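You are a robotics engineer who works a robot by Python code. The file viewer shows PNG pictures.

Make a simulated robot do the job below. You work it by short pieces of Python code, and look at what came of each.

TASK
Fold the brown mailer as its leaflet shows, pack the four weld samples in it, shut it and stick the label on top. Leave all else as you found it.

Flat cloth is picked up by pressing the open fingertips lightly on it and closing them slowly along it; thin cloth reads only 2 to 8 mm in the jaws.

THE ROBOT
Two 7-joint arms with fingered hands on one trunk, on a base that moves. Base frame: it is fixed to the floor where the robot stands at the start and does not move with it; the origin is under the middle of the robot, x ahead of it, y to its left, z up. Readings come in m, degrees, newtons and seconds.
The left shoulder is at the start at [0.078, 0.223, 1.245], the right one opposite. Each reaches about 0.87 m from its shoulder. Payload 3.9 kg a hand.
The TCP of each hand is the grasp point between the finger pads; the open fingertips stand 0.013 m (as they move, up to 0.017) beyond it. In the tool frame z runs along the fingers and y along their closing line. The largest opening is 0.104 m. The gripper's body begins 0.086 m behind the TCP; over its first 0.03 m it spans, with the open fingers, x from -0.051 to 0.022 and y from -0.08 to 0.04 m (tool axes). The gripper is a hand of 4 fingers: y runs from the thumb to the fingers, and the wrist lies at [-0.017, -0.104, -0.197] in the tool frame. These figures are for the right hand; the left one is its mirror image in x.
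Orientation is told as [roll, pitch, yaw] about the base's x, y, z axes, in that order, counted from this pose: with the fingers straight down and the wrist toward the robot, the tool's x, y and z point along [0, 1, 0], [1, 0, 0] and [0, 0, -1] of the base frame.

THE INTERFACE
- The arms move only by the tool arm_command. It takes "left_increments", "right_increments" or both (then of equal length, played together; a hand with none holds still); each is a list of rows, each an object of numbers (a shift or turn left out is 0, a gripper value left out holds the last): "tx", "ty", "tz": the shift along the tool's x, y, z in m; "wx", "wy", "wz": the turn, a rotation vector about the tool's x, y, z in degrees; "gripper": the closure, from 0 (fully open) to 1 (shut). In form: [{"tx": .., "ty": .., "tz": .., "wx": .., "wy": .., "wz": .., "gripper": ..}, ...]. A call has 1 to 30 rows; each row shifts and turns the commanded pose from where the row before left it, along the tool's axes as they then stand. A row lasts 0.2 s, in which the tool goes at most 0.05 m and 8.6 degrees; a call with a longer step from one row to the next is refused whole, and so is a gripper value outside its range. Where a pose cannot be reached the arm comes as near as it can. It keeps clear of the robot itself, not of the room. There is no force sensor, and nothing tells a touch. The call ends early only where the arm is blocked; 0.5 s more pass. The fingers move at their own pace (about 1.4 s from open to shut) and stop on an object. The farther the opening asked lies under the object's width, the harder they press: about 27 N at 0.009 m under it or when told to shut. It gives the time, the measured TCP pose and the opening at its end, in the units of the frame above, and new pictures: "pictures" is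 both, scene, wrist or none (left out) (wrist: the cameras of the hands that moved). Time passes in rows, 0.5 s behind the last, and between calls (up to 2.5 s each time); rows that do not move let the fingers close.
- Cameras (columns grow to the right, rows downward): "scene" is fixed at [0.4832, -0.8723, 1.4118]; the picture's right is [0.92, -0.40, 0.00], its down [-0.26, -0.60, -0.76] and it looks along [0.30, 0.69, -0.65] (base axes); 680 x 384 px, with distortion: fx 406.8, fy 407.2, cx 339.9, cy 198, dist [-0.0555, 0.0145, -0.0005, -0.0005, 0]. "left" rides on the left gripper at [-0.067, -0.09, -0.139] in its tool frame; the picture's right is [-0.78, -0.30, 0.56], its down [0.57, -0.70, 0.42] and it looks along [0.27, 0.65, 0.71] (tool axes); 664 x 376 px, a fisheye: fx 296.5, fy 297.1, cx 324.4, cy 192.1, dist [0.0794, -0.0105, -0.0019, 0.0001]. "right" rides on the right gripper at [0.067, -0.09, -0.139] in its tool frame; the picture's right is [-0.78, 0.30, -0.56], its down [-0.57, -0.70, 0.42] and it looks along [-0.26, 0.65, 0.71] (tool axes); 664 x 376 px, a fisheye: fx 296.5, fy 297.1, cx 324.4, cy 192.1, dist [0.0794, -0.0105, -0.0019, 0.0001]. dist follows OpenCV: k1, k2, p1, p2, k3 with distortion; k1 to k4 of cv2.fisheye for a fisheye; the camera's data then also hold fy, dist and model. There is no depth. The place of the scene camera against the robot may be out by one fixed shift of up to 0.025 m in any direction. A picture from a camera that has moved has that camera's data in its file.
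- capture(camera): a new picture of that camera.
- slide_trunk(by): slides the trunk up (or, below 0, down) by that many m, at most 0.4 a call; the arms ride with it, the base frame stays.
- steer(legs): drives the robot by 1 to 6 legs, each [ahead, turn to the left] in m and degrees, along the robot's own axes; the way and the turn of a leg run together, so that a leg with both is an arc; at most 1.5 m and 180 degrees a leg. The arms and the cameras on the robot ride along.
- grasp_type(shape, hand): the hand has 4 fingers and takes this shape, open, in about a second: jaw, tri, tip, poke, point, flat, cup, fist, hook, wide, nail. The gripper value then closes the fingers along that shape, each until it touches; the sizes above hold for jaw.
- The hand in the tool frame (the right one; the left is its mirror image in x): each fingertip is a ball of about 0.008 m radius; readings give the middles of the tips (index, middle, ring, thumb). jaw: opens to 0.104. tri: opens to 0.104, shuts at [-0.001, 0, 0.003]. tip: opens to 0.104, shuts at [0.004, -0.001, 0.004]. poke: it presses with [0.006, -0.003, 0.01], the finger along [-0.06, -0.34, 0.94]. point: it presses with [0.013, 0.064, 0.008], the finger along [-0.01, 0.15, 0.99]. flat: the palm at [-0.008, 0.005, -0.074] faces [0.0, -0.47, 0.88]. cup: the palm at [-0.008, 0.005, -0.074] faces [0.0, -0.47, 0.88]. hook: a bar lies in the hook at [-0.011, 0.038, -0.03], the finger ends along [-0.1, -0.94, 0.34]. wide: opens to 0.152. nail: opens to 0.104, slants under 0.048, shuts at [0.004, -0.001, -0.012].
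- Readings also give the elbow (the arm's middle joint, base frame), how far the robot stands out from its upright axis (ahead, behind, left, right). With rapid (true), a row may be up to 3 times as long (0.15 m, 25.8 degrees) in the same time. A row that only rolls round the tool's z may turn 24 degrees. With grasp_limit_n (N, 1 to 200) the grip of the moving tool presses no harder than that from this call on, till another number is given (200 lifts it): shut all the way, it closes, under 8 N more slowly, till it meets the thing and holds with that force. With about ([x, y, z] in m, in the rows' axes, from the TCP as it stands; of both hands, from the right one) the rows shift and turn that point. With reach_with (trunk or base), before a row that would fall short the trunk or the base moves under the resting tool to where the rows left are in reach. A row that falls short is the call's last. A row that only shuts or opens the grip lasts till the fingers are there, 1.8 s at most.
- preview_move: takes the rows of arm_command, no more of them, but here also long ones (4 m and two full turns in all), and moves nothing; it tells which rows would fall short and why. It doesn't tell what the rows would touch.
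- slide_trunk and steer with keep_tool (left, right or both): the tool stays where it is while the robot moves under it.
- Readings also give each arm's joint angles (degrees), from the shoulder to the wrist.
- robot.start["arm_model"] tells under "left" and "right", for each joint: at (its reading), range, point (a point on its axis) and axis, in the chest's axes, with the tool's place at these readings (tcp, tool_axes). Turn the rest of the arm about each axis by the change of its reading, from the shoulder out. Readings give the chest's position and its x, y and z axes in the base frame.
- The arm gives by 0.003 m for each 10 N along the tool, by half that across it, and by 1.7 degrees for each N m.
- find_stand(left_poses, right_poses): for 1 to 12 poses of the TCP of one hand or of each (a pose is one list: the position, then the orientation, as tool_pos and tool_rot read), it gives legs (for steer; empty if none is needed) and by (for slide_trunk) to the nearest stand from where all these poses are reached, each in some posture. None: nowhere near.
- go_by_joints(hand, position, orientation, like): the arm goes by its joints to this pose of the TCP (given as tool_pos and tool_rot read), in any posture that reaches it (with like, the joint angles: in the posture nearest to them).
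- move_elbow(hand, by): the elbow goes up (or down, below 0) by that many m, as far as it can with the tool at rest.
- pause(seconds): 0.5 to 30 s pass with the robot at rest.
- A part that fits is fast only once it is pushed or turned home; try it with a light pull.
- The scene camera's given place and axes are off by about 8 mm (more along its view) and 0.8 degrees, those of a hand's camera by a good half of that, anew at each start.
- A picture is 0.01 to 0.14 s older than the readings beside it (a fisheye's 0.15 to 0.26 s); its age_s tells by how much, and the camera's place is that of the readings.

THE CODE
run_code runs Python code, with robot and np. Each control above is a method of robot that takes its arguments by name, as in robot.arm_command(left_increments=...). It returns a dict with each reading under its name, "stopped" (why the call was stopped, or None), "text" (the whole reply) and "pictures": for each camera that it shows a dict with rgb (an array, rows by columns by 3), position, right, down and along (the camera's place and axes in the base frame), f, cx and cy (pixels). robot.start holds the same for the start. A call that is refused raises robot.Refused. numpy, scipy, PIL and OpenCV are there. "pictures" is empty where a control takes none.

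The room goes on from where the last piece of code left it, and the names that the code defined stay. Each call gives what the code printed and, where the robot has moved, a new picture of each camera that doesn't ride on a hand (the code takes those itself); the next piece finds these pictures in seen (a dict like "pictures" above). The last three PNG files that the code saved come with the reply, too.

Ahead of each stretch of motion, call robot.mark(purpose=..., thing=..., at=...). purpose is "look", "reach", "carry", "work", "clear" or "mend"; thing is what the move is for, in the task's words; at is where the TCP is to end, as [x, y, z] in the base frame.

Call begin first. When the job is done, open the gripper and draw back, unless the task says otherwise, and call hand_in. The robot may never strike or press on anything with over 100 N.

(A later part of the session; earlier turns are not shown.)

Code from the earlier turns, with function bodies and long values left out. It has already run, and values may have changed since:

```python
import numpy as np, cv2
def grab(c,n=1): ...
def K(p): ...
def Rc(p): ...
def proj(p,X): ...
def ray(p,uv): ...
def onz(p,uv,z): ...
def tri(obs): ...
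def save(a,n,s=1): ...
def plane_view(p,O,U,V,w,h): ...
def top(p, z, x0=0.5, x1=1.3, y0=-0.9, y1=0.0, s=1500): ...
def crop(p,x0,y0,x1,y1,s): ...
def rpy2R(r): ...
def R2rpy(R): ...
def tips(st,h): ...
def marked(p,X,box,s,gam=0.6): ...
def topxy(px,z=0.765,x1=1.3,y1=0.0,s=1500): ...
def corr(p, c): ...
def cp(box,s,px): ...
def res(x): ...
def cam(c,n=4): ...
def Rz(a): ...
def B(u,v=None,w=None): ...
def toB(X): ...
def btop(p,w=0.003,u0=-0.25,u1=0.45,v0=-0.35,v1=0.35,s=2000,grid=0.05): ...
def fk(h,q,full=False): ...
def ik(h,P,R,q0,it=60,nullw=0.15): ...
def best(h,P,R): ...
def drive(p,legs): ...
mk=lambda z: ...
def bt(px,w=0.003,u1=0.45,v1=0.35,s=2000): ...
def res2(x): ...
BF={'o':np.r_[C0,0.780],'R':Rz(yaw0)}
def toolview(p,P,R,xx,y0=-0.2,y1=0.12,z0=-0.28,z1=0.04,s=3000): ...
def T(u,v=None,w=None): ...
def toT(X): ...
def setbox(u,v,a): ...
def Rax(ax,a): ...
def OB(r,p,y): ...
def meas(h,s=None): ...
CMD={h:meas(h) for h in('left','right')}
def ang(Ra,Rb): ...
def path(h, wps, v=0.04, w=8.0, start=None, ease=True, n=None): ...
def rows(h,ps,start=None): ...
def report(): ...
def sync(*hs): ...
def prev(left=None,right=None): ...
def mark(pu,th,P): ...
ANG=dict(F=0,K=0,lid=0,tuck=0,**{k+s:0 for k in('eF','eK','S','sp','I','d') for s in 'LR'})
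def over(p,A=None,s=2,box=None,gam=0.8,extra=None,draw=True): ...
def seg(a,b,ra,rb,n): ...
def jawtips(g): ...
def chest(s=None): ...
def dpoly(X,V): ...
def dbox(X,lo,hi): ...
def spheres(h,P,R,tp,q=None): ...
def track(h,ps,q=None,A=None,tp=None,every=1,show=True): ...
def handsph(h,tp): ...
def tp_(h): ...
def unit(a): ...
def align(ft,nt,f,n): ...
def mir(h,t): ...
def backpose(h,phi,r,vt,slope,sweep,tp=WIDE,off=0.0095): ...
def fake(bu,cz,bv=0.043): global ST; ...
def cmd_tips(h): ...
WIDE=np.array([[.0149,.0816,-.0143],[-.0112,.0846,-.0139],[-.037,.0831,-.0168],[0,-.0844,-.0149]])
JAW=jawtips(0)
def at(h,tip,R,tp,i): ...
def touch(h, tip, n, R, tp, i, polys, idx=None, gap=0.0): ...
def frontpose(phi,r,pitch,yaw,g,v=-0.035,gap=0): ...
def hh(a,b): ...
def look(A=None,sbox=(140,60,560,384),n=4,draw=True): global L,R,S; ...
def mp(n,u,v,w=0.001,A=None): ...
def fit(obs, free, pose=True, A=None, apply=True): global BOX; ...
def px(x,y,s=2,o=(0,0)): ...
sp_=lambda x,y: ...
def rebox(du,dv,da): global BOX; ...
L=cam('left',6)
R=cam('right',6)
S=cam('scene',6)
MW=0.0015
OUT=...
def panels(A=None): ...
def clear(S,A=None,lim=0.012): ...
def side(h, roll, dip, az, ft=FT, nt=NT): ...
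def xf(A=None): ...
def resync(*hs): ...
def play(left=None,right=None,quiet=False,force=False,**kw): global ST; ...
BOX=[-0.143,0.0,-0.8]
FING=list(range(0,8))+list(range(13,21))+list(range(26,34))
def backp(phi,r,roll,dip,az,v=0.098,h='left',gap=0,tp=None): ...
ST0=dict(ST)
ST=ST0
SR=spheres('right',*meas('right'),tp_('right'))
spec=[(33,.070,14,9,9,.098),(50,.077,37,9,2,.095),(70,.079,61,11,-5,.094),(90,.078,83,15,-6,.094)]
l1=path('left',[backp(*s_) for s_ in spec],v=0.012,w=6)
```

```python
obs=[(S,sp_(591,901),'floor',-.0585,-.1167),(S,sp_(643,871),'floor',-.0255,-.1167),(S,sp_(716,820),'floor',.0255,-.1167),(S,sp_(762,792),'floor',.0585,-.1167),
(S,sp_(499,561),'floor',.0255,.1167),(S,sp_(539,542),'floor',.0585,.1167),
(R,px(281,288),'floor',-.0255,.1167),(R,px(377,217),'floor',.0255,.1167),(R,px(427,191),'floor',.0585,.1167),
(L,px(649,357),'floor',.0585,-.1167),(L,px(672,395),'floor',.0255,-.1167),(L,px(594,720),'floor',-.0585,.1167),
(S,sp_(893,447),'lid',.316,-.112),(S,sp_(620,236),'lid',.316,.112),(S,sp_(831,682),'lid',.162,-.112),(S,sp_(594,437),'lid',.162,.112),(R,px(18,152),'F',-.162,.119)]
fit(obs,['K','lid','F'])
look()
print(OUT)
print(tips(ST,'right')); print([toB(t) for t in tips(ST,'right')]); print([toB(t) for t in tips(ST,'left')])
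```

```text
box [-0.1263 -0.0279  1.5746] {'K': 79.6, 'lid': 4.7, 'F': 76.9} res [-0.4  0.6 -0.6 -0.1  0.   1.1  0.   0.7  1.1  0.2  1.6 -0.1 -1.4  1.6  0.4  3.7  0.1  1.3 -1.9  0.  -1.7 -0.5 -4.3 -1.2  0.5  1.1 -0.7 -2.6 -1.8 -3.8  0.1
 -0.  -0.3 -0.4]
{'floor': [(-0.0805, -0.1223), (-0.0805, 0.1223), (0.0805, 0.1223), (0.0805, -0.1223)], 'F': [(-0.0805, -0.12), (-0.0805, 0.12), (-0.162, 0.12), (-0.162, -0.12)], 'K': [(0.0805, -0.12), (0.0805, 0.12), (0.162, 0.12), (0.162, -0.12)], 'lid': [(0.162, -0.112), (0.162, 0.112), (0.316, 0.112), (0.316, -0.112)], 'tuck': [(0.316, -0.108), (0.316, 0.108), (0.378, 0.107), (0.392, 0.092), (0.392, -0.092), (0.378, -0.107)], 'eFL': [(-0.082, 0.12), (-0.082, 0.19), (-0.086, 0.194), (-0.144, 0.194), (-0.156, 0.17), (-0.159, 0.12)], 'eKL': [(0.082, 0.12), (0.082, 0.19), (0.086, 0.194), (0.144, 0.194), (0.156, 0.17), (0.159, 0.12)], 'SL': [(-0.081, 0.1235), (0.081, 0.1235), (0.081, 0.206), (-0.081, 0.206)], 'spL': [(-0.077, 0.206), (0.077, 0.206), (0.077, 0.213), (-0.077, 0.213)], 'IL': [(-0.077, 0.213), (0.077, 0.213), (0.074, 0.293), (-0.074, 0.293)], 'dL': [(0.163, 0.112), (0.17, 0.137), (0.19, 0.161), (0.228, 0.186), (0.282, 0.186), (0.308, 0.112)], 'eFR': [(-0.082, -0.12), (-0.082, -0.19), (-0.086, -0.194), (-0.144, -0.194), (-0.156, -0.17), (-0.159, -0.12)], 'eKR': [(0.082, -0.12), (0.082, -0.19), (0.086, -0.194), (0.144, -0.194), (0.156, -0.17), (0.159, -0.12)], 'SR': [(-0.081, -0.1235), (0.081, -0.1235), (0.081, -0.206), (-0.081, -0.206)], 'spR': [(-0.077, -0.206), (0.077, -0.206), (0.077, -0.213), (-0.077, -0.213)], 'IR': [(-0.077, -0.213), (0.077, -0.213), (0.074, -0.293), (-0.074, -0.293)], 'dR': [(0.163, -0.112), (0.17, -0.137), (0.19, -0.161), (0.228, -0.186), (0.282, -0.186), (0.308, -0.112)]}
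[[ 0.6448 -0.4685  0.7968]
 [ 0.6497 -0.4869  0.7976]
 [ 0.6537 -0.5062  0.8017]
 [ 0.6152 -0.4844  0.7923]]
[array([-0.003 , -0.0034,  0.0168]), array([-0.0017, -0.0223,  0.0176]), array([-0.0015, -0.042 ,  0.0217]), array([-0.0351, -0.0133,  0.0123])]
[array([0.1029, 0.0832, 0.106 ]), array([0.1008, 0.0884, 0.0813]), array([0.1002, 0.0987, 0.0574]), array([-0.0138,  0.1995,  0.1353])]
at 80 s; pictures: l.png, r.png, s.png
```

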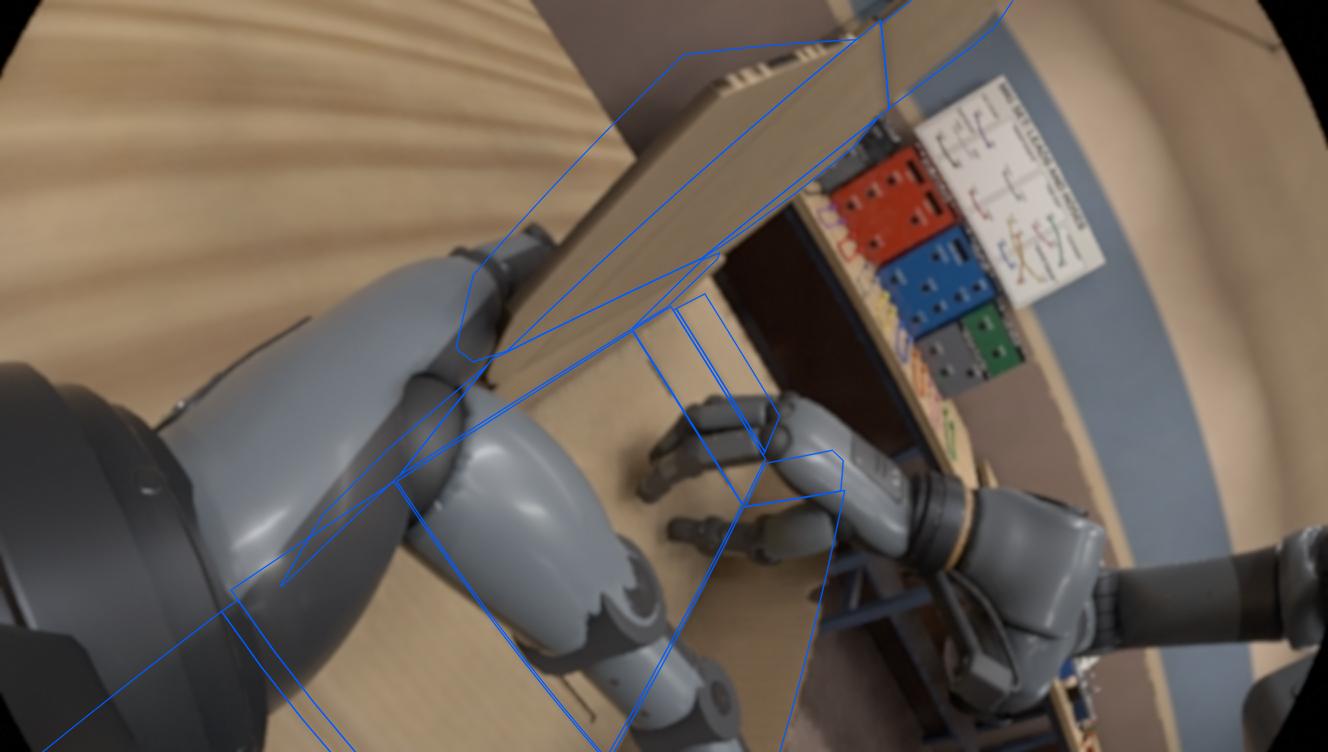

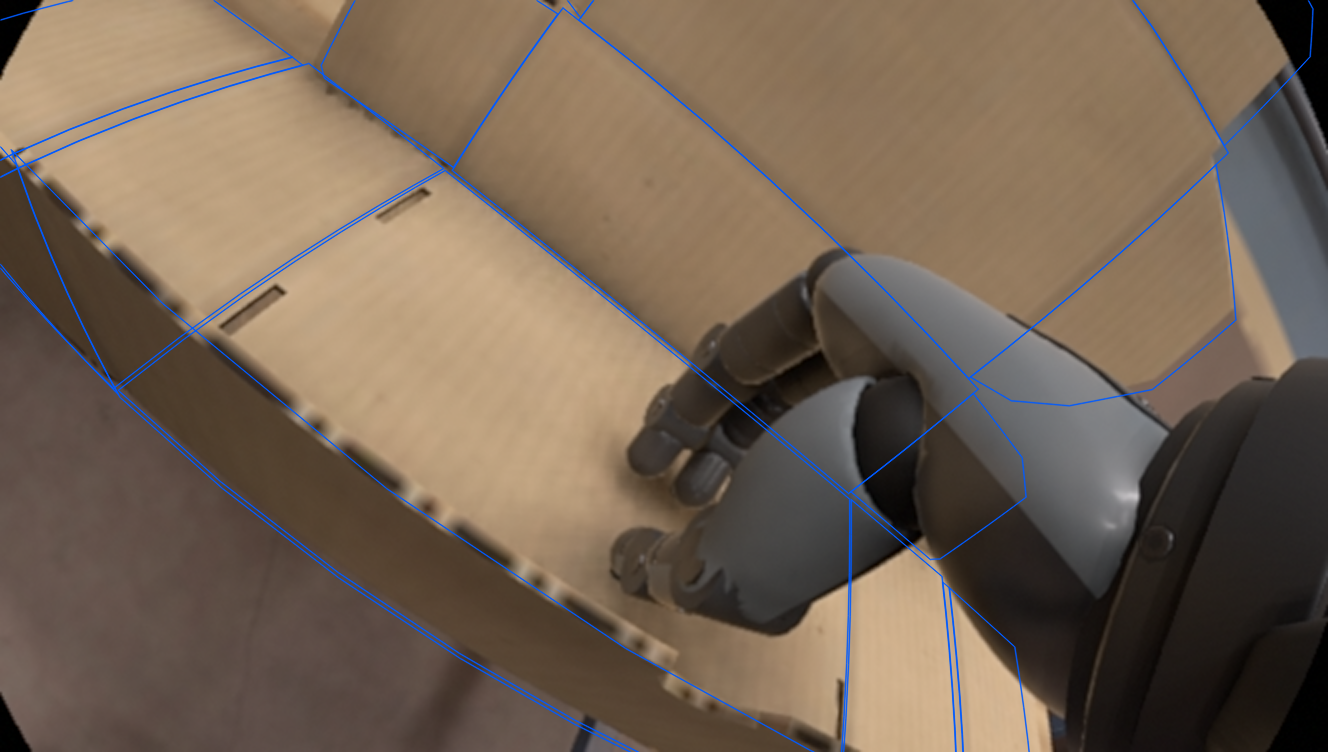

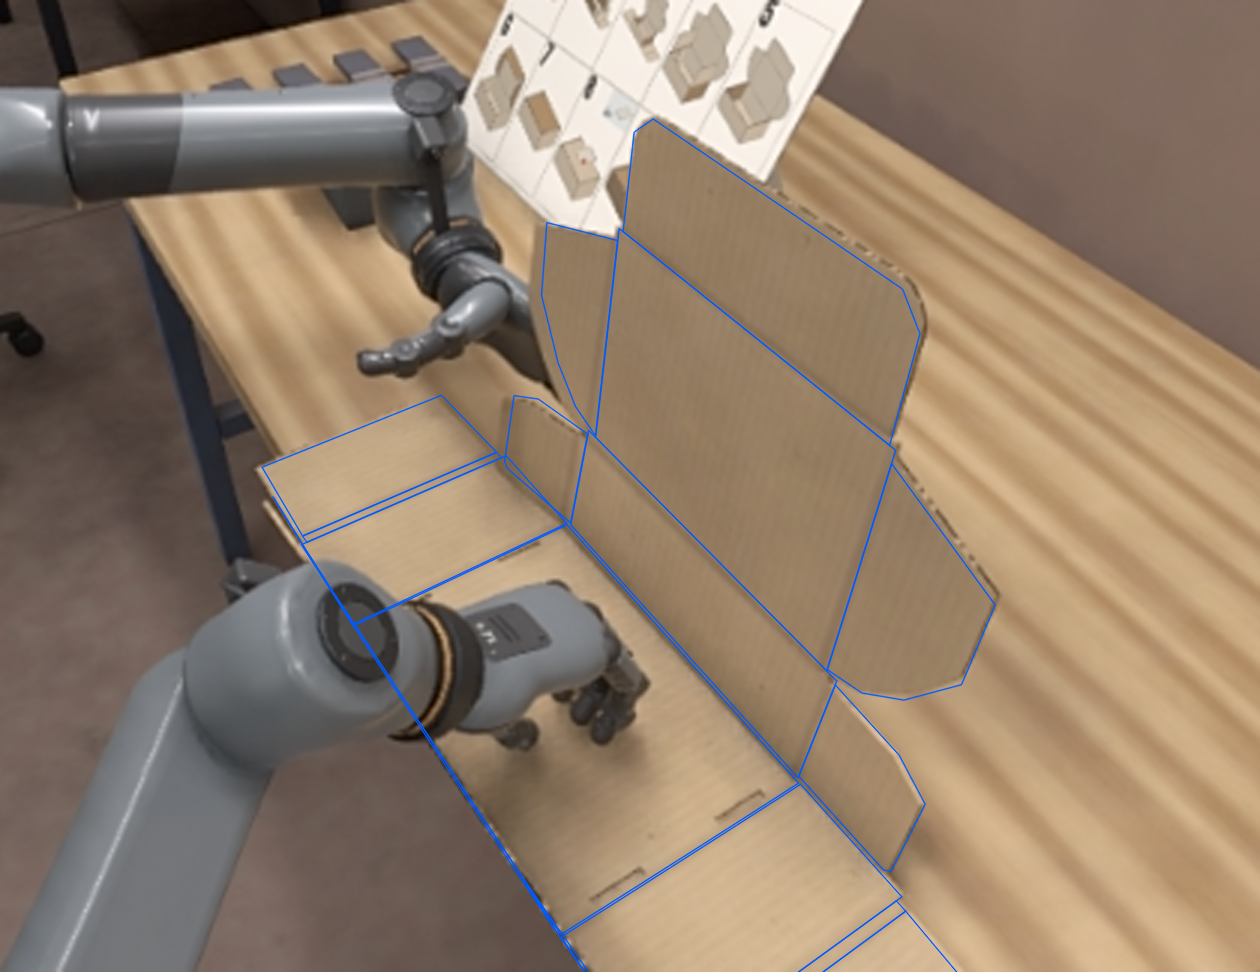

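```python
ANG.update(K=82,lid=2)
print(JAW, WIDE)
def gapto(Sx,names,A):
    Pn=panels(A);return min((dpoly(Sx[:,:3],Pn[n])-Sx[:,3]-.0005).min() for n in names)
def maxK(Sx):
    for k in range(90,146):
        if gapto(Sx,['K','lid','tuck','dL','dR','eKL','eKR'],{'K':k,'lid':0,'eKL':5})<0.001: return k
    return 146
def maxF(Sx):
    for k in range(20,100):
        if gapto(Sx,['F'],{'F':k})<0: return k
    return 100
q0=np.array(ST['right_joint angles']);c,Rch=chest()
th=B([-0.0351,-0.0133,0.0105])
for g in(0.85,1.0):
  for p in(-10,-20,-25,-30,-35,-40,-45):
    Rr=OB(0,p,0);P,_=at('right',th,Rr,jawtips(g),3)
    q,e,m=ik('right',Rch.T@(P-c),Rch.T@Rr,q0,it=40,nullw=0.1)
    Sx=spheres('right',P,Rr,jawtips(g),q);print(g,p,'K',maxK(Sx),'F',maxF(Sx),np.round(q),m)
print(R2rpy(BF['R'].T@CMD['right'][1]))
```

```text
[[ 0.012  0.06   0.004]
 [-0.011  0.06   0.004]
 [-0.035  0.06   0.   ]
 [ 0.    -0.06   0.001]] [[ 0.0149  0.0816 -0.0143]
 [-0.0112  0.0846 -0.0139]
 [-0.037   0.0831 -0.0168]
 [ 0.     -0.0844 -0.0149]]
0.85 -10 K 124 F 94 [ -5.  28. -51. 112. -27. -60.  62.] 31.800513840156853
0.85 -20 K 129 F 84 [-10.  28. -51. 109. -44. -50.  73.] 34.75774562468726
0.85 -25 K 131 F 78 [-12.  28. -50. 107. -54. -46.  80.] 37.00515456097658
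0.85 -30 K 133 F 68 [-14.  28. -49. 104. -65. -43.  88.] 39.618174795738796
0.85 -35 K 136 F 59 [-15.  28. -48. 102. -76. -41.  98.] 42.31541594100251
0.85 -40 K 138 F 45 [-14.  29. -49.  99. -86. -43. 109.] 45.00928156620331
0.85 -45 K 140 F 33 [-12.  31. -51.  96. -93. -47. 117.] 47.859903410575455
1.0 -10 K 128 F 90 [ -6.  29. -51. 113. -28. -59.  63.] 31.08800473488455
1.0 -20 K 132 F 78 [-11.  29. -51. 110. -45. -50.  74.] 34.451925952248715
1.0 -25 K 134 F 73 [-13.  29. -50. 107. -55. -46.  81.] 36.89916760959491
1.0 -30 K 136 F 63 [-15.  28. -49. 104. -66. -43.  90.] 39.68639212856071
1.0 -35 K 138 F 54 [-15.  28. -48. 101. -77. -41. 100.] 42.54902643311567
1.0 -40 K 140 F 46 [-14.  30. -49.  99. -87. -43. 110.] 45.39816682532452
1.0 -45 K 143 F 30 [-12.  31. -51.  96. -94. -47. 119.] 48.4469799093974
[  0.     -10.       3.2039]
at 80 s; pictures: none, as the robot has not moved
```

```python
print(np.round(toB(CMD['left'][0]),4), ang(CMD['left'][1],side('left',83,15,-6)))
spec=[(96,.078,90,17,-5),(110,.076,104,22,-3),(124,.073,119,29,0),(137,.070,132,36,4)]
wl=[backp(*s,v=0.094) for s in spec]
pl=path('left',wl,v=0.018,w=5)
Ks=np.interp(np.arange(len(pl))+1,[0,len(pl)],[82,137])
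print(len(pl))
q=track('left',wl,A=[{'K':s[0],'lid':0,'eKL':2} for s in spec])
# right hand: pitch back about the thumb contact
P0,R0c=CMD['right'];thc=P0+R0c@jawtips(.85)[3];print(toB(thc),toB(P0))
Rr=OB(0,-26,3.2);Pr=thc-Rr@jawtips(.97)[3]
Pm=Pr+(meas('right')[0]-P0)
qr=track('right',[(Pm,Rr,.97)],A={'K':137,'lid':0})
for w in wl: print(hh(spheres('left',w[0],w[1],WIDE),spheres('right',Pm,Rr,jawtips(.97))))
print(ST['text'])
```

```text
[0.0345 0.1323 0.1115] 1.2585521865004587
12
0 [0.012 0.138 0.105] [ 18.  35. -23.  84. 112. -74.   4.] e0.000 m41 K:-2(#17) lid:-1(#18) eKL:-9(#30) dL:-9(#17)
1 [-0.009  0.14   0.087] [ 14.  37. -24.  93. 105. -69.  -4.] e0.000 m45 K:-2(#17) lid:-2(#4) eKL:-9(#30) dL:-10(#3)
2 [-0.023  0.144  0.066] [ 10.  40. -26. 101.  96. -64. -10.] e0.000 m42 K:-4(#18) lid:-5(#4) eKL:-6(#31) dL:-8(#3)
3 [-0.031  0.148  0.049] [  8.  43. -30. 108.  85. -59. -12.] e0.000 m35 K:-8(#18) lid:-6(#4) eKL:-8(#31) dL:-8(#4)
[-0.0388 -0.0169 -0.0016] [-0.0229 -0.016   0.004 ]
0 [-0.027 -0.013  0.02 ] [-14.  29. -49. 108. -55. -42.  80.] e0.000 m36 floor:3(#46) F:-5(#39) lid:-11(#25) table:5(#46)
0.12199759406778725
0.10297832576363947
0.08630073471943031
0.07600472981286717
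t: 80.4
left_tool_pos: [0.6547, -0.328, 0.8911]
left_tool_rot: [-82.3, 14.5, -32.9]
left_gripper_width: 0.1515
left_shape: wide
left_fingertips: [[-0.0144, 0.0829, -0.0145], [0.0109, 0.0841, -0.0134], [0.0367, 0.0828, -0.017], [-0.0012, -0.0839, -0.0156]]
left_joint angles: [24.1, 32.7, -24.4, 75.1, 115.1, -77.1, 7.2]
left_elbow: [0.3418, -0.0796, 1.0273]
right_tool_pos: [0.6308, -0.4802, 0.7986]
right_tool_rot: [0.6, -10.3, 14.6]
right_gripper_width: 0.0183
right_shape: jaw
right_fingertips: [[0.0077, 0.0159, 0.0048], [-0.0113, 0.0162, 0.0038], [-0.0309, 0.0159, -0.0006], [-0.0002, -0.017, 0.0033]]
right_joint angles: [-4.2, 30.8, -50.8, 113.7, -23.7, -56.9, 60.3]
right_elbow: [0.2914, -0.8096, 0.9832]
left joints allow a turn about the tool's z of: [50.0, -120.0]
trunk travel left (down, up): [-0.697, 0.243]
robot x, y, heading: [0.1741, -0.4674, 7.7]
stands out: [0.598, 0.24, 0.435, 0.426]
chest position: [0.1762, -0.4682, 1.2442]
chest axes: [[0.9904, 0.1384, 0.0015], [-0.1384, 0.9904, -0.0007], [-0.0016, 0.0005, 1.0]]
at 80 s; pictures: none, as the robot has not moved
```

```python
q=track('left',wl,A=[{'K':s[0],'lid':0,'eKL':2} for s in spec],tp=WIDE)
Rr=OB(0,-28,3.2);Pr=thc-Rr@jawtips(.97)[3]+[0,0,0.001]
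pl=path('left',wl[:3],v=0.016,w=5);N=len(pl)
pr=[]
for i in range(N):
    f=min(1,(i+1)/(N-2));Ri=OB(0,-10-18*f,3.2);g=[.85,.91,.97][min(2,(i+1)//2)]
    gs=.85+.12*min(1,max(0,(i-0.5)/4))
    pr.append((thc+[0,0,0.001*f]-Ri@jawtips(gs)[3],Ri,g))
mark('work','back wall of the mailer',wl[2][0])
play(pl,pr)
ANG.update(K=122,lid=0,eKL=2);look()
print([np.round(toB(t),4) for t in tips(ST,'right')]); print([np.round(toB(t),4) for t in tips(ST,'left')])
```

```text
0 [0.012 0.138 0.105] [ 18.  35. -23.  84. 112. -74.   4.] e0.000 m41 K:0(#33) lid:1(#7) eKL:4(#32) dL:-3(#11)
1 [-0.009  0.14   0.087] [ 14.  37. -24.  93. 105. -69.  -4.] e0.000 m45 K:0(#33) lid:0(#7) eKL:4(#32) dL:0(#11)
2 [-0.023  0.144  0.066] [ 10.  40. -26. 101.  96. -64. -10.] e0.000 m42 K:-1(#20) lid:-1(#7) eKL:6(#32) dL:6(#10)
3 [-0.031  0.148  0.049] [  8.  43. -30. 108.  85. -59. -12.] e0.000 m35 K:0(#20) lid:-1(#7) eKL:7(#33) dL:10(#40)
left B [-0.0235  0.1442  0.0666] err mm [-0.4  0.4  0.3] deg 0.3 w 0.1513 q [10.7, 41.6, -27.4, 101.7, 97.3, -62.2, -10.1]
right B [-0.0307 -0.0143  0.0115] err mm [0.1 2.1 4.5] deg 0.4 w 0.0051 q [-15.3, 29.2, -47.7, 105.1, -62.8, -38.5, 86.0]
[array([-0.0207, -0.0058,  0.012 ]), array([-0.0227, -0.0247,  0.0121]), array([-0.0208, -0.044 ,  0.016 ]), array([-0.0313, -0.0128,  0.0135])]
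[array([0.0325, 0.0858, 0.0897]), array([0.0455, 0.0948, 0.0685]), array([0.0601, 0.1085, 0.0517]), array([-0.073 ,  0.2132,  0.0752])]
at 83 s; pictures: scene, l.png, r.png, s.png
```

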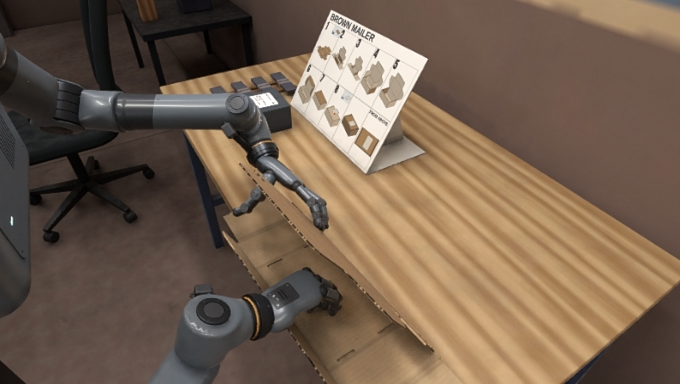

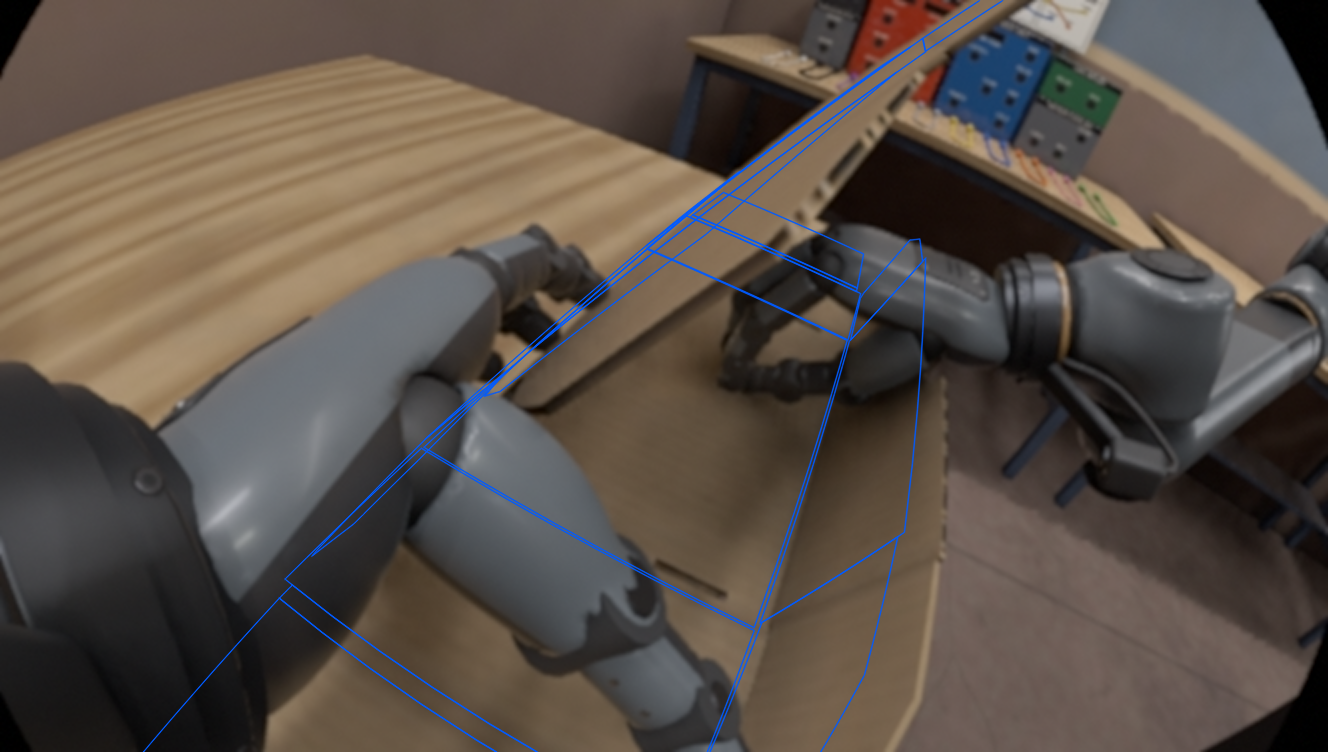

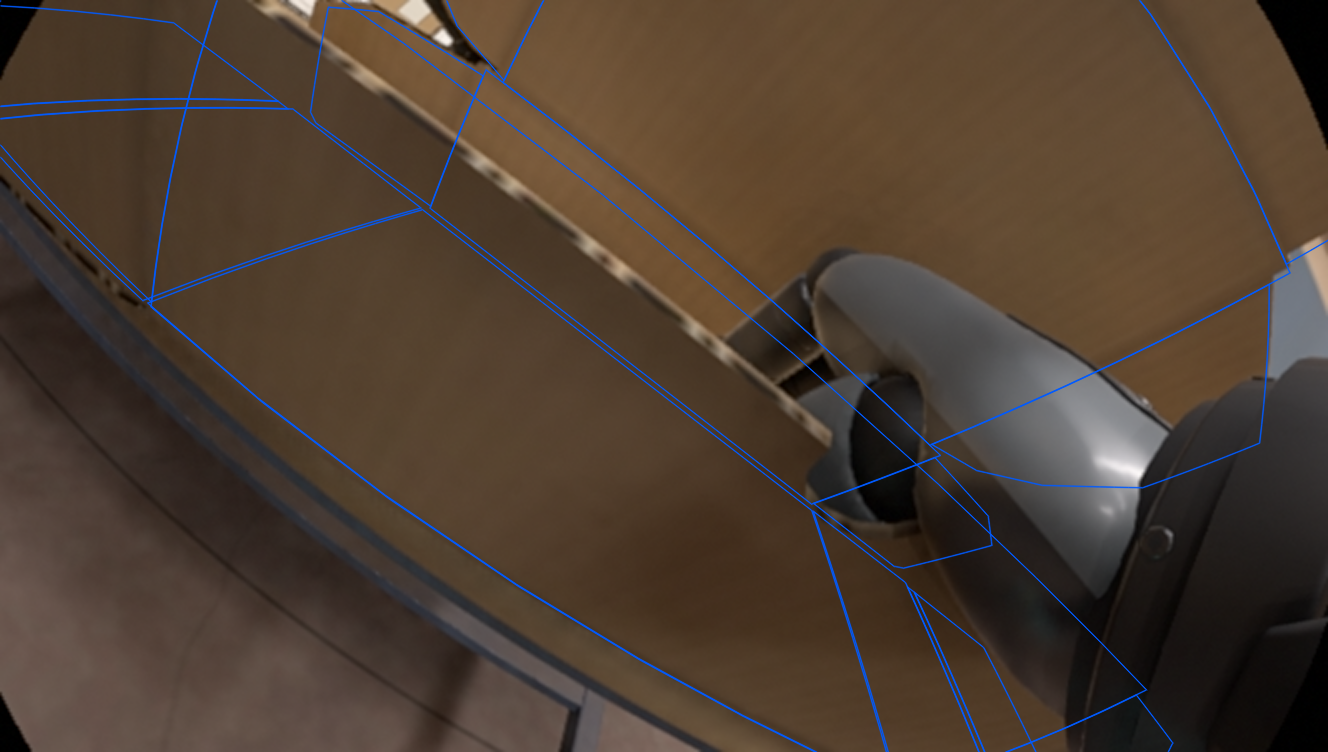

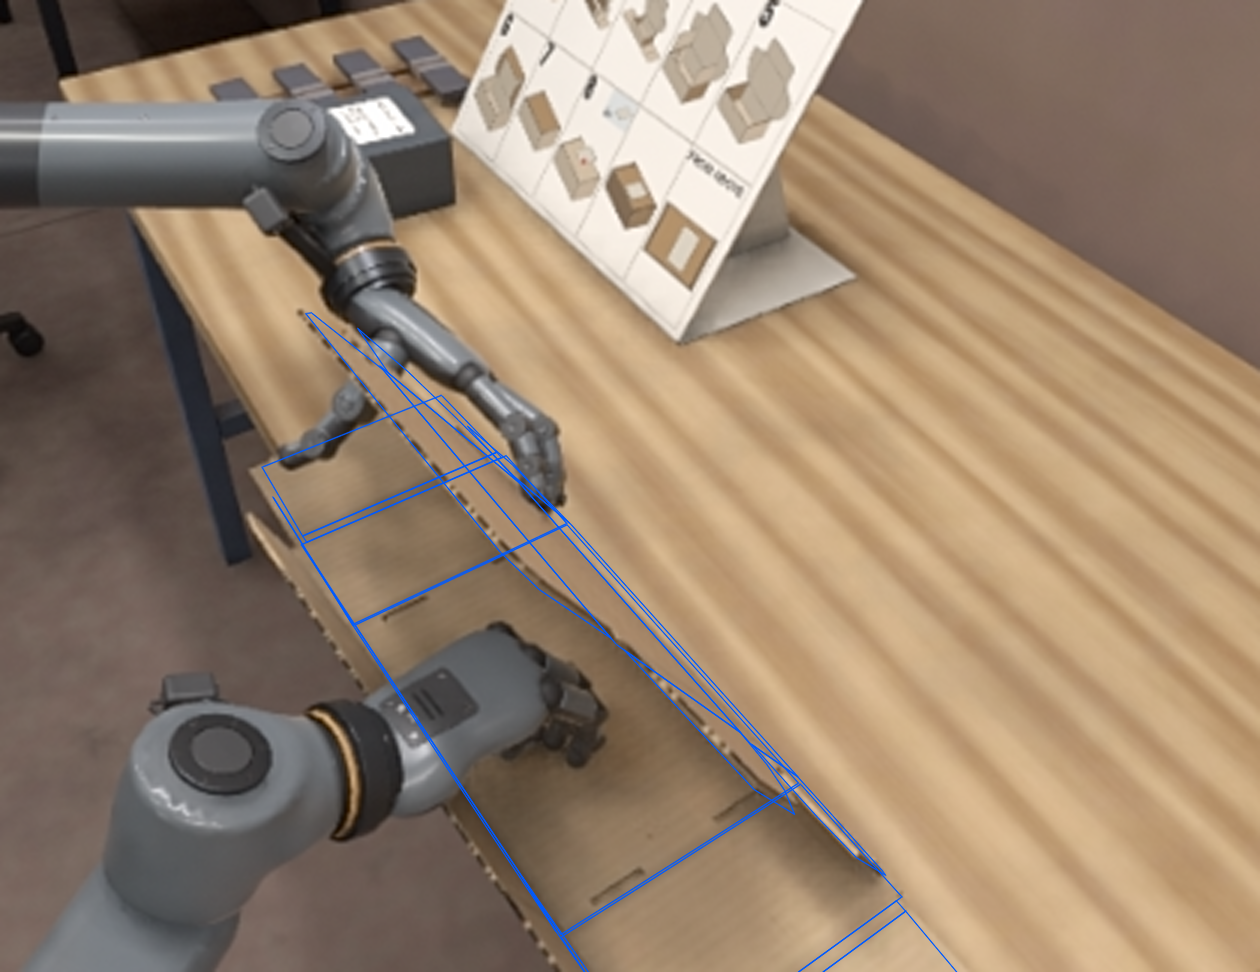

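```python
Sx=spheres('right',*meas('right'),tp_('right'),np.array(ST['right_joint angles']));print(maxK(Sx),maxF(Sx))
obs=[(S,sp_(591,901),'floor',-.0585,-.1167),(S,sp_(643,871),'floor',-.0255,-.1167),(S,sp_(714,820),'floor',.0255,-.1167),
(S,sp_(384,619),'floor',-.0585,.1167),(S,sp_(426,599),'floor',-.0255,.1167),(L,px(658,564),'floor',-.0255,.1167),(L,px(726,596),'floor',-.0585,.1167),(L,px(938,560),'F',-.162,.119),(R,px(1286,268),'lid',.316,-.112),(R,px(497,70),'lid',.162,.112)]
fit(obs,['K','lid','F'],apply=False)
def earp(h,e,th,d,r,R,A=None,gap=0,tp=None,i=0):
    # fingertip on the outer face of ear e ('eKL'..) folded by th, d from its hinge, r up the wall
    tp=jawtips(1) if tp is None else tp;A={**(A or {}),e:th};X=xf(A)[e];s=1 if e[-1]=='L' else -1;f=1 if e[1]=='K' else -1
    tip=B(X[0]@[f*(.0805+r),s*(.119+d),MW]+X[1]);n=BF['R']@X[0]@[0,0,-1.]
    return touch(h,tip,n,R,tp,i,[panels(A)[e]],None,gap)
A0={'K':74,'lid':0,'F':77,'dL':3}
es=[(0,.058,.04,(0,-52,-75)),(25,.058,.042,(0,-50,-75)),(50,.056,.045,(0,-47,-72)),(75,.055,.047,(0,-44,-66)),(100,.055,.048,(0,-42,-58)),(120,.055,.048,(0,-40,-52)),(138,.055,.048,(0,-38,-46))]
we=[(*earp('left','eKL',t,d,r,OB(*o),A0),1.) for t,d,r,o in es]
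q=track('left',we,A=[{**A0,'eKL':e[0]} for e in es])
for w in we: print(np.round(toB(w[0]+w[1]@mir('left',jawtips(1)[0])),3),hh(spheres('left',w[0],w[1],jawtips(1)),Sx))
print(R2rpy(BF['R'].T@wl[3][1]),R2rpy(BF['R'].T@wl[2][1]))
```

```text
137 59
box [-0.1296 -0.0262  3.2373] {'K': 118.5, 'lid': 4.4, 'F': 68.9} res [-0.3  0.5 -1.  -0.7 -0.2 -0.1 -1.3  0.2 -0.3 -0.7 -3.1  0.1 -0.8  1.6  3.  -3.   0.2 -0.1  0.4  0.6]
0 [0.119 0.187 0.031] [  21.   22.   -4.   58.  116.  -75. -102.] e0.000 m40 eKL:0(#4)
1 [0.088 0.188 0.042] [ 12.  24.  -4.  74. 113. -71. -95.] e0.000 m43 eKL:-1(#4)
2 [0.063 0.174 0.053] [  3.  24.  -6.  89. 108. -63. -87.] e0.000 m47 eKL:0(#5)
3 [0.048 0.153 0.059] [ -3.  24. -10. 101. 100. -52. -79.] e0.000 m42 eKL:-1(#7)
4 [0.041 0.13  0.062] [ -8.  24. -16. 109.  87. -39. -68.] e0.000 m34 eKL:-1(#7)
5 [0.044 0.111 0.062] [ -9.  22. -21. 113.  70. -30. -55.] e0.000 m31 eKL:0(#7)
6 [0.05  0.096 0.06 ] [-11.  15. -24. 112.  50. -28. -41.] e0.000 m31 eKL:0(#20)
[0.114 0.177 0.035] 0.20997067607635128
[0.083 0.179 0.046] 0.19351766852212604
[0.058 0.163 0.056] 0.16860471257916262
[0.045 0.142 0.062] 0.14396968716628958
[0.04  0.119 0.065] 0.12089671564978134
[0.043 0.1   0.064] 0.10591928691336465
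[0.051 0.085 0.061] 0.09834194272893972
[-37.0151  -2.9694 -50.6268] [-49.9251  -1.4464 -47.1079]
at 83 s; pictures: none, as the robot has not moved
```

```python
fit(obs,['K','lid','F'])
A0={'K':74,'lid':1,'F':72,'dL':3,'eKL':4}
Rw=side('left',132,36,4)
def wallp(h,phi,r,v,R,gap=0,tp=WIDE,i=0):
    ph=np.radians(phi);e=np.array([np.cos(ph),0,np.sin(ph)]);n=BF['R']@np.array([np.sin(ph),0,-np.cos(ph)]);Pn=panels({'K':phi,'lid':1})
    return (*touch(h,B(np.array([.0805,v,.003])+r*e),n,R,tp,i,[Pn['K'],Pn['lid']],FING,gap),0.)
w1=[backp(138,.067,132,36,4,v=0.092),wallp('left',120,.078,.088,Rw),wallp('left',100,.072,.092,Rw),wallp('left',82,.066,.105,Rw,.001),wallp('left',70,.06,.145,Rw,.006)]
track('left',w1,A=[{**A0,'K':k} for k in(138,120,100,82,74)],tp=WIDE)
es=[(0,.056,.056,.005),(25,.057,.058,0),(50,.057,.06,0),(75,.057,.062,0),(100,.057,.063,0),(120,.057,.063,0),(138,.057,.063,0)]
we=[(*earp('left','eKL',t,d,r,Rw,A0,g,WIDE),0.) for t,d,r,g in es]
q=track('left',we,A=[{**A0,'eKL':e[0]} for e in es],tp=WIDE)
for w in we: print([np.round(toB(w[0]+w[1]@mir('left',WIDE[i])),3) for i in(0,2,3)],round(hh(spheres('left',w[0],w[1],WIDE),Sx),3))
A1={**A0,'eKL':75}
ef=[(0,.05,.066,.005),(25,.05,.066,0),(50,.052,.066,0),(75,.055,.065,0),(100,.057,.064,0),(120,.057,.063,0),(138,.057,.063,0)]
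wf=[(*earp('left','eFL',t,d,r,Rw,A1,g,WIDE),0.) for t,d,r,g in ef]
q=track('left',wf,q,A=[{**A1,'eFL':e[0]} for e in ef],tp=WIDE)
for w in wf: print([np.round(toB(w[0]+w[1]@mir('left',WIDE[i])),3) for i in(0,2,3)],round(hh(spheres('left',w[0],w[1],WIDE),Sx),3))
```

```text
box [-0.1296 -0.0262  3.2373] {'K': 118.5, 'lid': 4.4, 'F': 68.9} res [-0.3  0.5 -1.  -0.7 -0.2 -0.1 -1.3  0.2 -0.3 -0.7 -3.1  0.1 -0.8  1.6  3.  -3.   0.2 -0.1  0.4  0.6]
0 [-0.03   0.146  0.046] [  7.  45. -31. 110.  85. -55. -10.] e0.000 m33 K:-1(#20) lid:-1(#7) eKL:8(#33) dL:11(#40)
1 [0.001 0.152 0.051] [ 12.  44. -30. 105.  88. -58. -12.] e0.000 m39 K:-1(#7) lid:0(#7) dL:11(#5)
2 [0.029 0.156 0.051] [ 16.  42. -30.  99.  90. -60. -14.] e0.000 m45 K:-1(#7) lid:2(#6) eKL:11(#5) dL:-4(#11)
3 [0.052 0.169 0.042] [ 19.  40. -29.  91.  92. -62. -19.] e0.000 m52 K:0(#7) lid:4(#5) eKL:1(#5) dL:-4(#12)
4 [0.057 0.209 0.033] [ 18.  42. -27.  87.  96. -65. -25.] e0.000 m50 eKL:0(#5)
0 [0.062 0.239 0.028] [ 18.  43. -24.  83.  98. -68. -29.] e0.000 m47 eKL:4(#5)
1 [0.033 0.239 0.038] [ 12.  46. -23.  92.  97. -66. -26.] e0.000 m49 eKL:0(#7)
2 [0.012 0.227 0.046] [  9.  47. -23.  99.  96. -64. -22.] e0.000 m44 eKL:0(#7)
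3 [-0.001  0.207  0.053] [  7.  47. -24. 104.  93. -62. -18.] e0.000 m39 eKL:0(#7)
4 [-0.006  0.183  0.055] [  8.  46. -26. 106.  90. -60. -15.] e0.000 m37 eKL:0(#7)
5 [-0.004  0.165  0.054] [  9.  44. -28. 106.  88. -59. -13.] e0.000 m38 K:7(#33) eKL:-1(#20)
6 [-0.004  0.157  0.054] [ 10.  44. -29. 106.  87. -59. -12.] e0.000 m37 K:7(#33) eKL:0(#33)
[array([0.11 , 0.175, 0.053]), array([0.145, 0.2  , 0.024]), array([0.015, 0.311, 0.036])] 0.205
[array([0.082, 0.175, 0.063]), array([0.117, 0.2  , 0.034]), array([-0.014,  0.31 ,  0.046])] 0.189
[array([0.061, 0.163, 0.071]), array([0.096, 0.188, 0.042]), array([-0.034,  0.299,  0.054])] 0.17
[array([0.047, 0.143, 0.077]), array([0.082, 0.168, 0.048]), array([-0.048,  0.279,  0.06 ])] 0.147
[array([0.042, 0.118, 0.079]), array([0.077, 0.143, 0.05 ]), array([-0.053,  0.254,  0.062])] 0.123
[array([0.045, 0.1  , 0.079]), array([0.08 , 0.125, 0.05 ]), array([-0.051,  0.236,  0.062])] 0.109
[array([0.044, 0.093, 0.079]), array([0.079, 0.118, 0.05 ]), array([-0.051,  0.228,  0.062])] 0.102
0 [-0.186  0.233  0.029] [-27.  60. -18. 129.  92. -48. -25.] e0.000 m14 eFL:3(#32)
1 [-0.145  0.236  0.043] [-20.  59. -18. 126.  94. -52. -23.] e0.000 m18 eFL:-1(#19)
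2 [-0.118  0.224  0.052] [-14.  58. -19. 124.  93. -53. -19.] e0.000 m20 eFL:0(#20)
3 [-0.101  0.207  0.056] [-10.  56. -22. 123.  91. -54. -16.] e0.000 m21 eFL:0(#7)
4 [-0.094  0.183  0.057] [ -6.  54. -26. 123.  87. -53. -12.] e0.000 m21 eFL:-1(#7)
5 [-0.097  0.163  0.055] [ -5.  52. -29. 123.  83. -52.  -9.] e0.000 m20 eFL:-1(#7)
6 [-0.105  0.147  0.052] [ -5.  51. -31. 124.  79. -51.  -6.] e0.000 m19 eFL:0(#7)
[array([-0.138,  0.169,  0.054]), array([-0.103,  0.194,  0.025]), array([-0.233,  0.305,  0.037])] 0.106
[array([-0.096,  0.172,  0.067]), array([-0.061,  0.197,  0.038]), array([-0.192,  0.308,  0.05 ])] 0.125
[array([-0.069,  0.16 ,  0.076]), array([-0.034,  0.185,  0.047]), array([-0.165,  0.296,  0.059])] 0.132
[array([-0.052,  0.142,  0.08 ]), array([-0.017,  0.167,  0.051]), array([-0.148,  0.278,  0.063])] 0.126
[array([-0.045,  0.118,  0.082]), array([-0.01 ,  0.143,  0.053]), array([-0.141,  0.254,  0.065])] 0.102
[array([-0.049,  0.099,  0.08 ]), array([-0.013,  0.124,  0.051]), array([-0.144,  0.234,  0.063])] 0.083
[array([-0.057,  0.083,  0.077]), array([-0.022,  0.108,  0.048]), array([-0.152,  0.219,  0.06 ])] 0.068
at 83 s; pictures: none, as the robot has not moved
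```

```python
Rw2=side('left',120,32,4);Rw3=side('left',118,32,14)
w1=[backp(138,.067,132,36,4,v=0.092),wallp('left',120,.078,.095,side('left',128,35,3)),wallp('left',100,.074,.105,side('left',124,33,0)),wallp('left',82,.068,.118,side('left',122,32,0),.001),wallp('left',70,.064,.15,Rw2,.005)]
track('left',w1,A=[{**A0,'K':k} for k in(138,120,100,82,74)],tp=WIDE)
es=[(0,.054,.06,.003,Rw2),(25,.052,.058,0,Rw2),(50,.05,.056,0,Rw2),(75,.048,.056,0,Rw2),(100,.05,.056,0,Rw3),(120,.054,.056,0,Rw3),(138,.058,.056,0,Rw3)]
we=[(*earp('left','eKL',t,d,r,Rx,A0,g,WIDE),0.) for t,d,r,g,Rx in es]
q=track('left',we,A=[{**A0,'eKL':e[0]} for e in es],tp=WIDE)
def tb(h,w,tp=WIDE,ii=(0,1,2,3)): return [np.round(toB(w[0]+w[1]@mir(h,tp[i])),3).tolist() for i in ii]
for w in we: print(tb('left',w),round(hh(spheres('left',w[0],w[1],WIDE),Sx),3))
print(R2rpy(BF['R'].T@Rw2),R2rpy(BF['R'].T@Rw3))
```

```text
0 [-0.03   0.146  0.046] [  7.  45. -31. 110.  85. -55. -10.] e0.000 m33 K:-1(#20) lid:-1(#7) eKL:8(#33) dL:11(#40)
1 [-0.002  0.158  0.052] [ 11.  44. -29. 104.  90. -59. -11.] e0.000 m40 K:-1(#7) lid:0(#7) dL:7(#6)
2 [0.025 0.167 0.055] [ 16.  42. -28.  94.  96. -64. -15.] e0.000 m49 K:-1(#7) lid:2(#7) eKL:5(#6) dL:3(#6)
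3 [0.047 0.179 0.047] [ 19.  40. -27.  86.  99. -67. -18.] e0.000 m48 K:0(#7) lid:9(#7) eKL:1(#7) dL:6(#5)
4 [0.046 0.206 0.042] [ 16.  42. -24.  87. 100. -65. -17.] e0.000 m49 eKL:0(#7)
0 [0.05  0.229 0.037] [ 16.  42. -23.  84. 101. -68. -20.] e0.000 m47 eKL:3(#6)
1 [0.024 0.226 0.042] [ 11.  44. -22.  91. 101. -66. -18.] e0.000 m49 eKL:0(#7)
2 [0.006 0.214 0.045] [  8.  45. -22.  97.  99. -64. -15.] e0.000 m47 eKL:0(#7)
3 [-0.006  0.197  0.049] [  6.  45. -23. 101.  97. -62. -12.] e0.000 m43 eKL:0(#7)
4 [-0.023  0.163  0.052] [ -1.  45. -25. 112.  86. -49.   4.] e0.000 m32 eKL:0(#7)
5 [-0.023  0.144  0.052] [  0.  44. -28. 112.  82. -48.   6.] e0.000 m31 eFL:4(#46) eKL:-1(#7)
6 [-0.02   0.128  0.051] [  2.  42. -29. 112.  80. -48.   8.] e0.000 m32 K:12(#33) eFL:6(#46) eKL:0(#20)
[[0.11, 0.173, 0.057], [0.124, 0.184, 0.038], [0.136, 0.199, 0.021], [-0.003, 0.295, 0.047]] 0.203
[[0.084, 0.17, 0.062], [0.098, 0.181, 0.043], [0.11, 0.196, 0.026], [-0.029, 0.292, 0.052]] 0.186
[[0.065, 0.158, 0.066], [0.079, 0.169, 0.046], [0.092, 0.184, 0.029], [-0.048, 0.281, 0.056]] 0.167
[[0.054, 0.141, 0.069], [0.068, 0.151, 0.049], [0.08, 0.166, 0.033], [-0.059, 0.263, 0.059]] 0.146
[[0.047, 0.12, 0.071], [0.058, 0.133, 0.051], [0.067, 0.15, 0.034], [-0.087, 0.218, 0.064]] 0.125
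[[0.046, 0.1, 0.071], [0.058, 0.113, 0.051], [0.066, 0.13, 0.034], [-0.088, 0.198, 0.064]] 0.108
[[0.049, 0.085, 0.07], [0.061, 0.098, 0.05], [0.069, 0.115, 0.033], [-0.085, 0.183, 0.063]] 0.097
[-47.2595   0.1777 -43.6452] [-48.5025   1.3318 -32.6016]
at 83 s; pictures: none, as the robot has not moved
```

```python
Rw3=side('left',119,32,8)
wm=backp(129,.070,124,32,2,v=0.093)
pa=path('left',[wm,w1[0]],v=0.012,w=5)
pb=path('left',w1[1:]+[we[0]],v=0.024,w=6,start=pa[-1])
mark('work','back wall of the mailer',w1[0][0])
play(pa+[pa[-1]])
look({'K':138})
```

```text
left B [-0.0292  0.1463  0.0468] err mm [0.6 0.1 0.6] deg 0.7 w 0.1518 q [6.6, 45.0, -31.1, 110.7, 84.2, -55.0, -9.9]
right B [-0.0254 -0.0153  0.0144] err mm [2.7 2.2 7.4] deg 0.6 w 0.0052 q [-15.2, 29.2, -47.6, 105.3, -63.0, -38.5, 86.1]
at 84 s; pictures: scene, l.png, r.png, s.png
```

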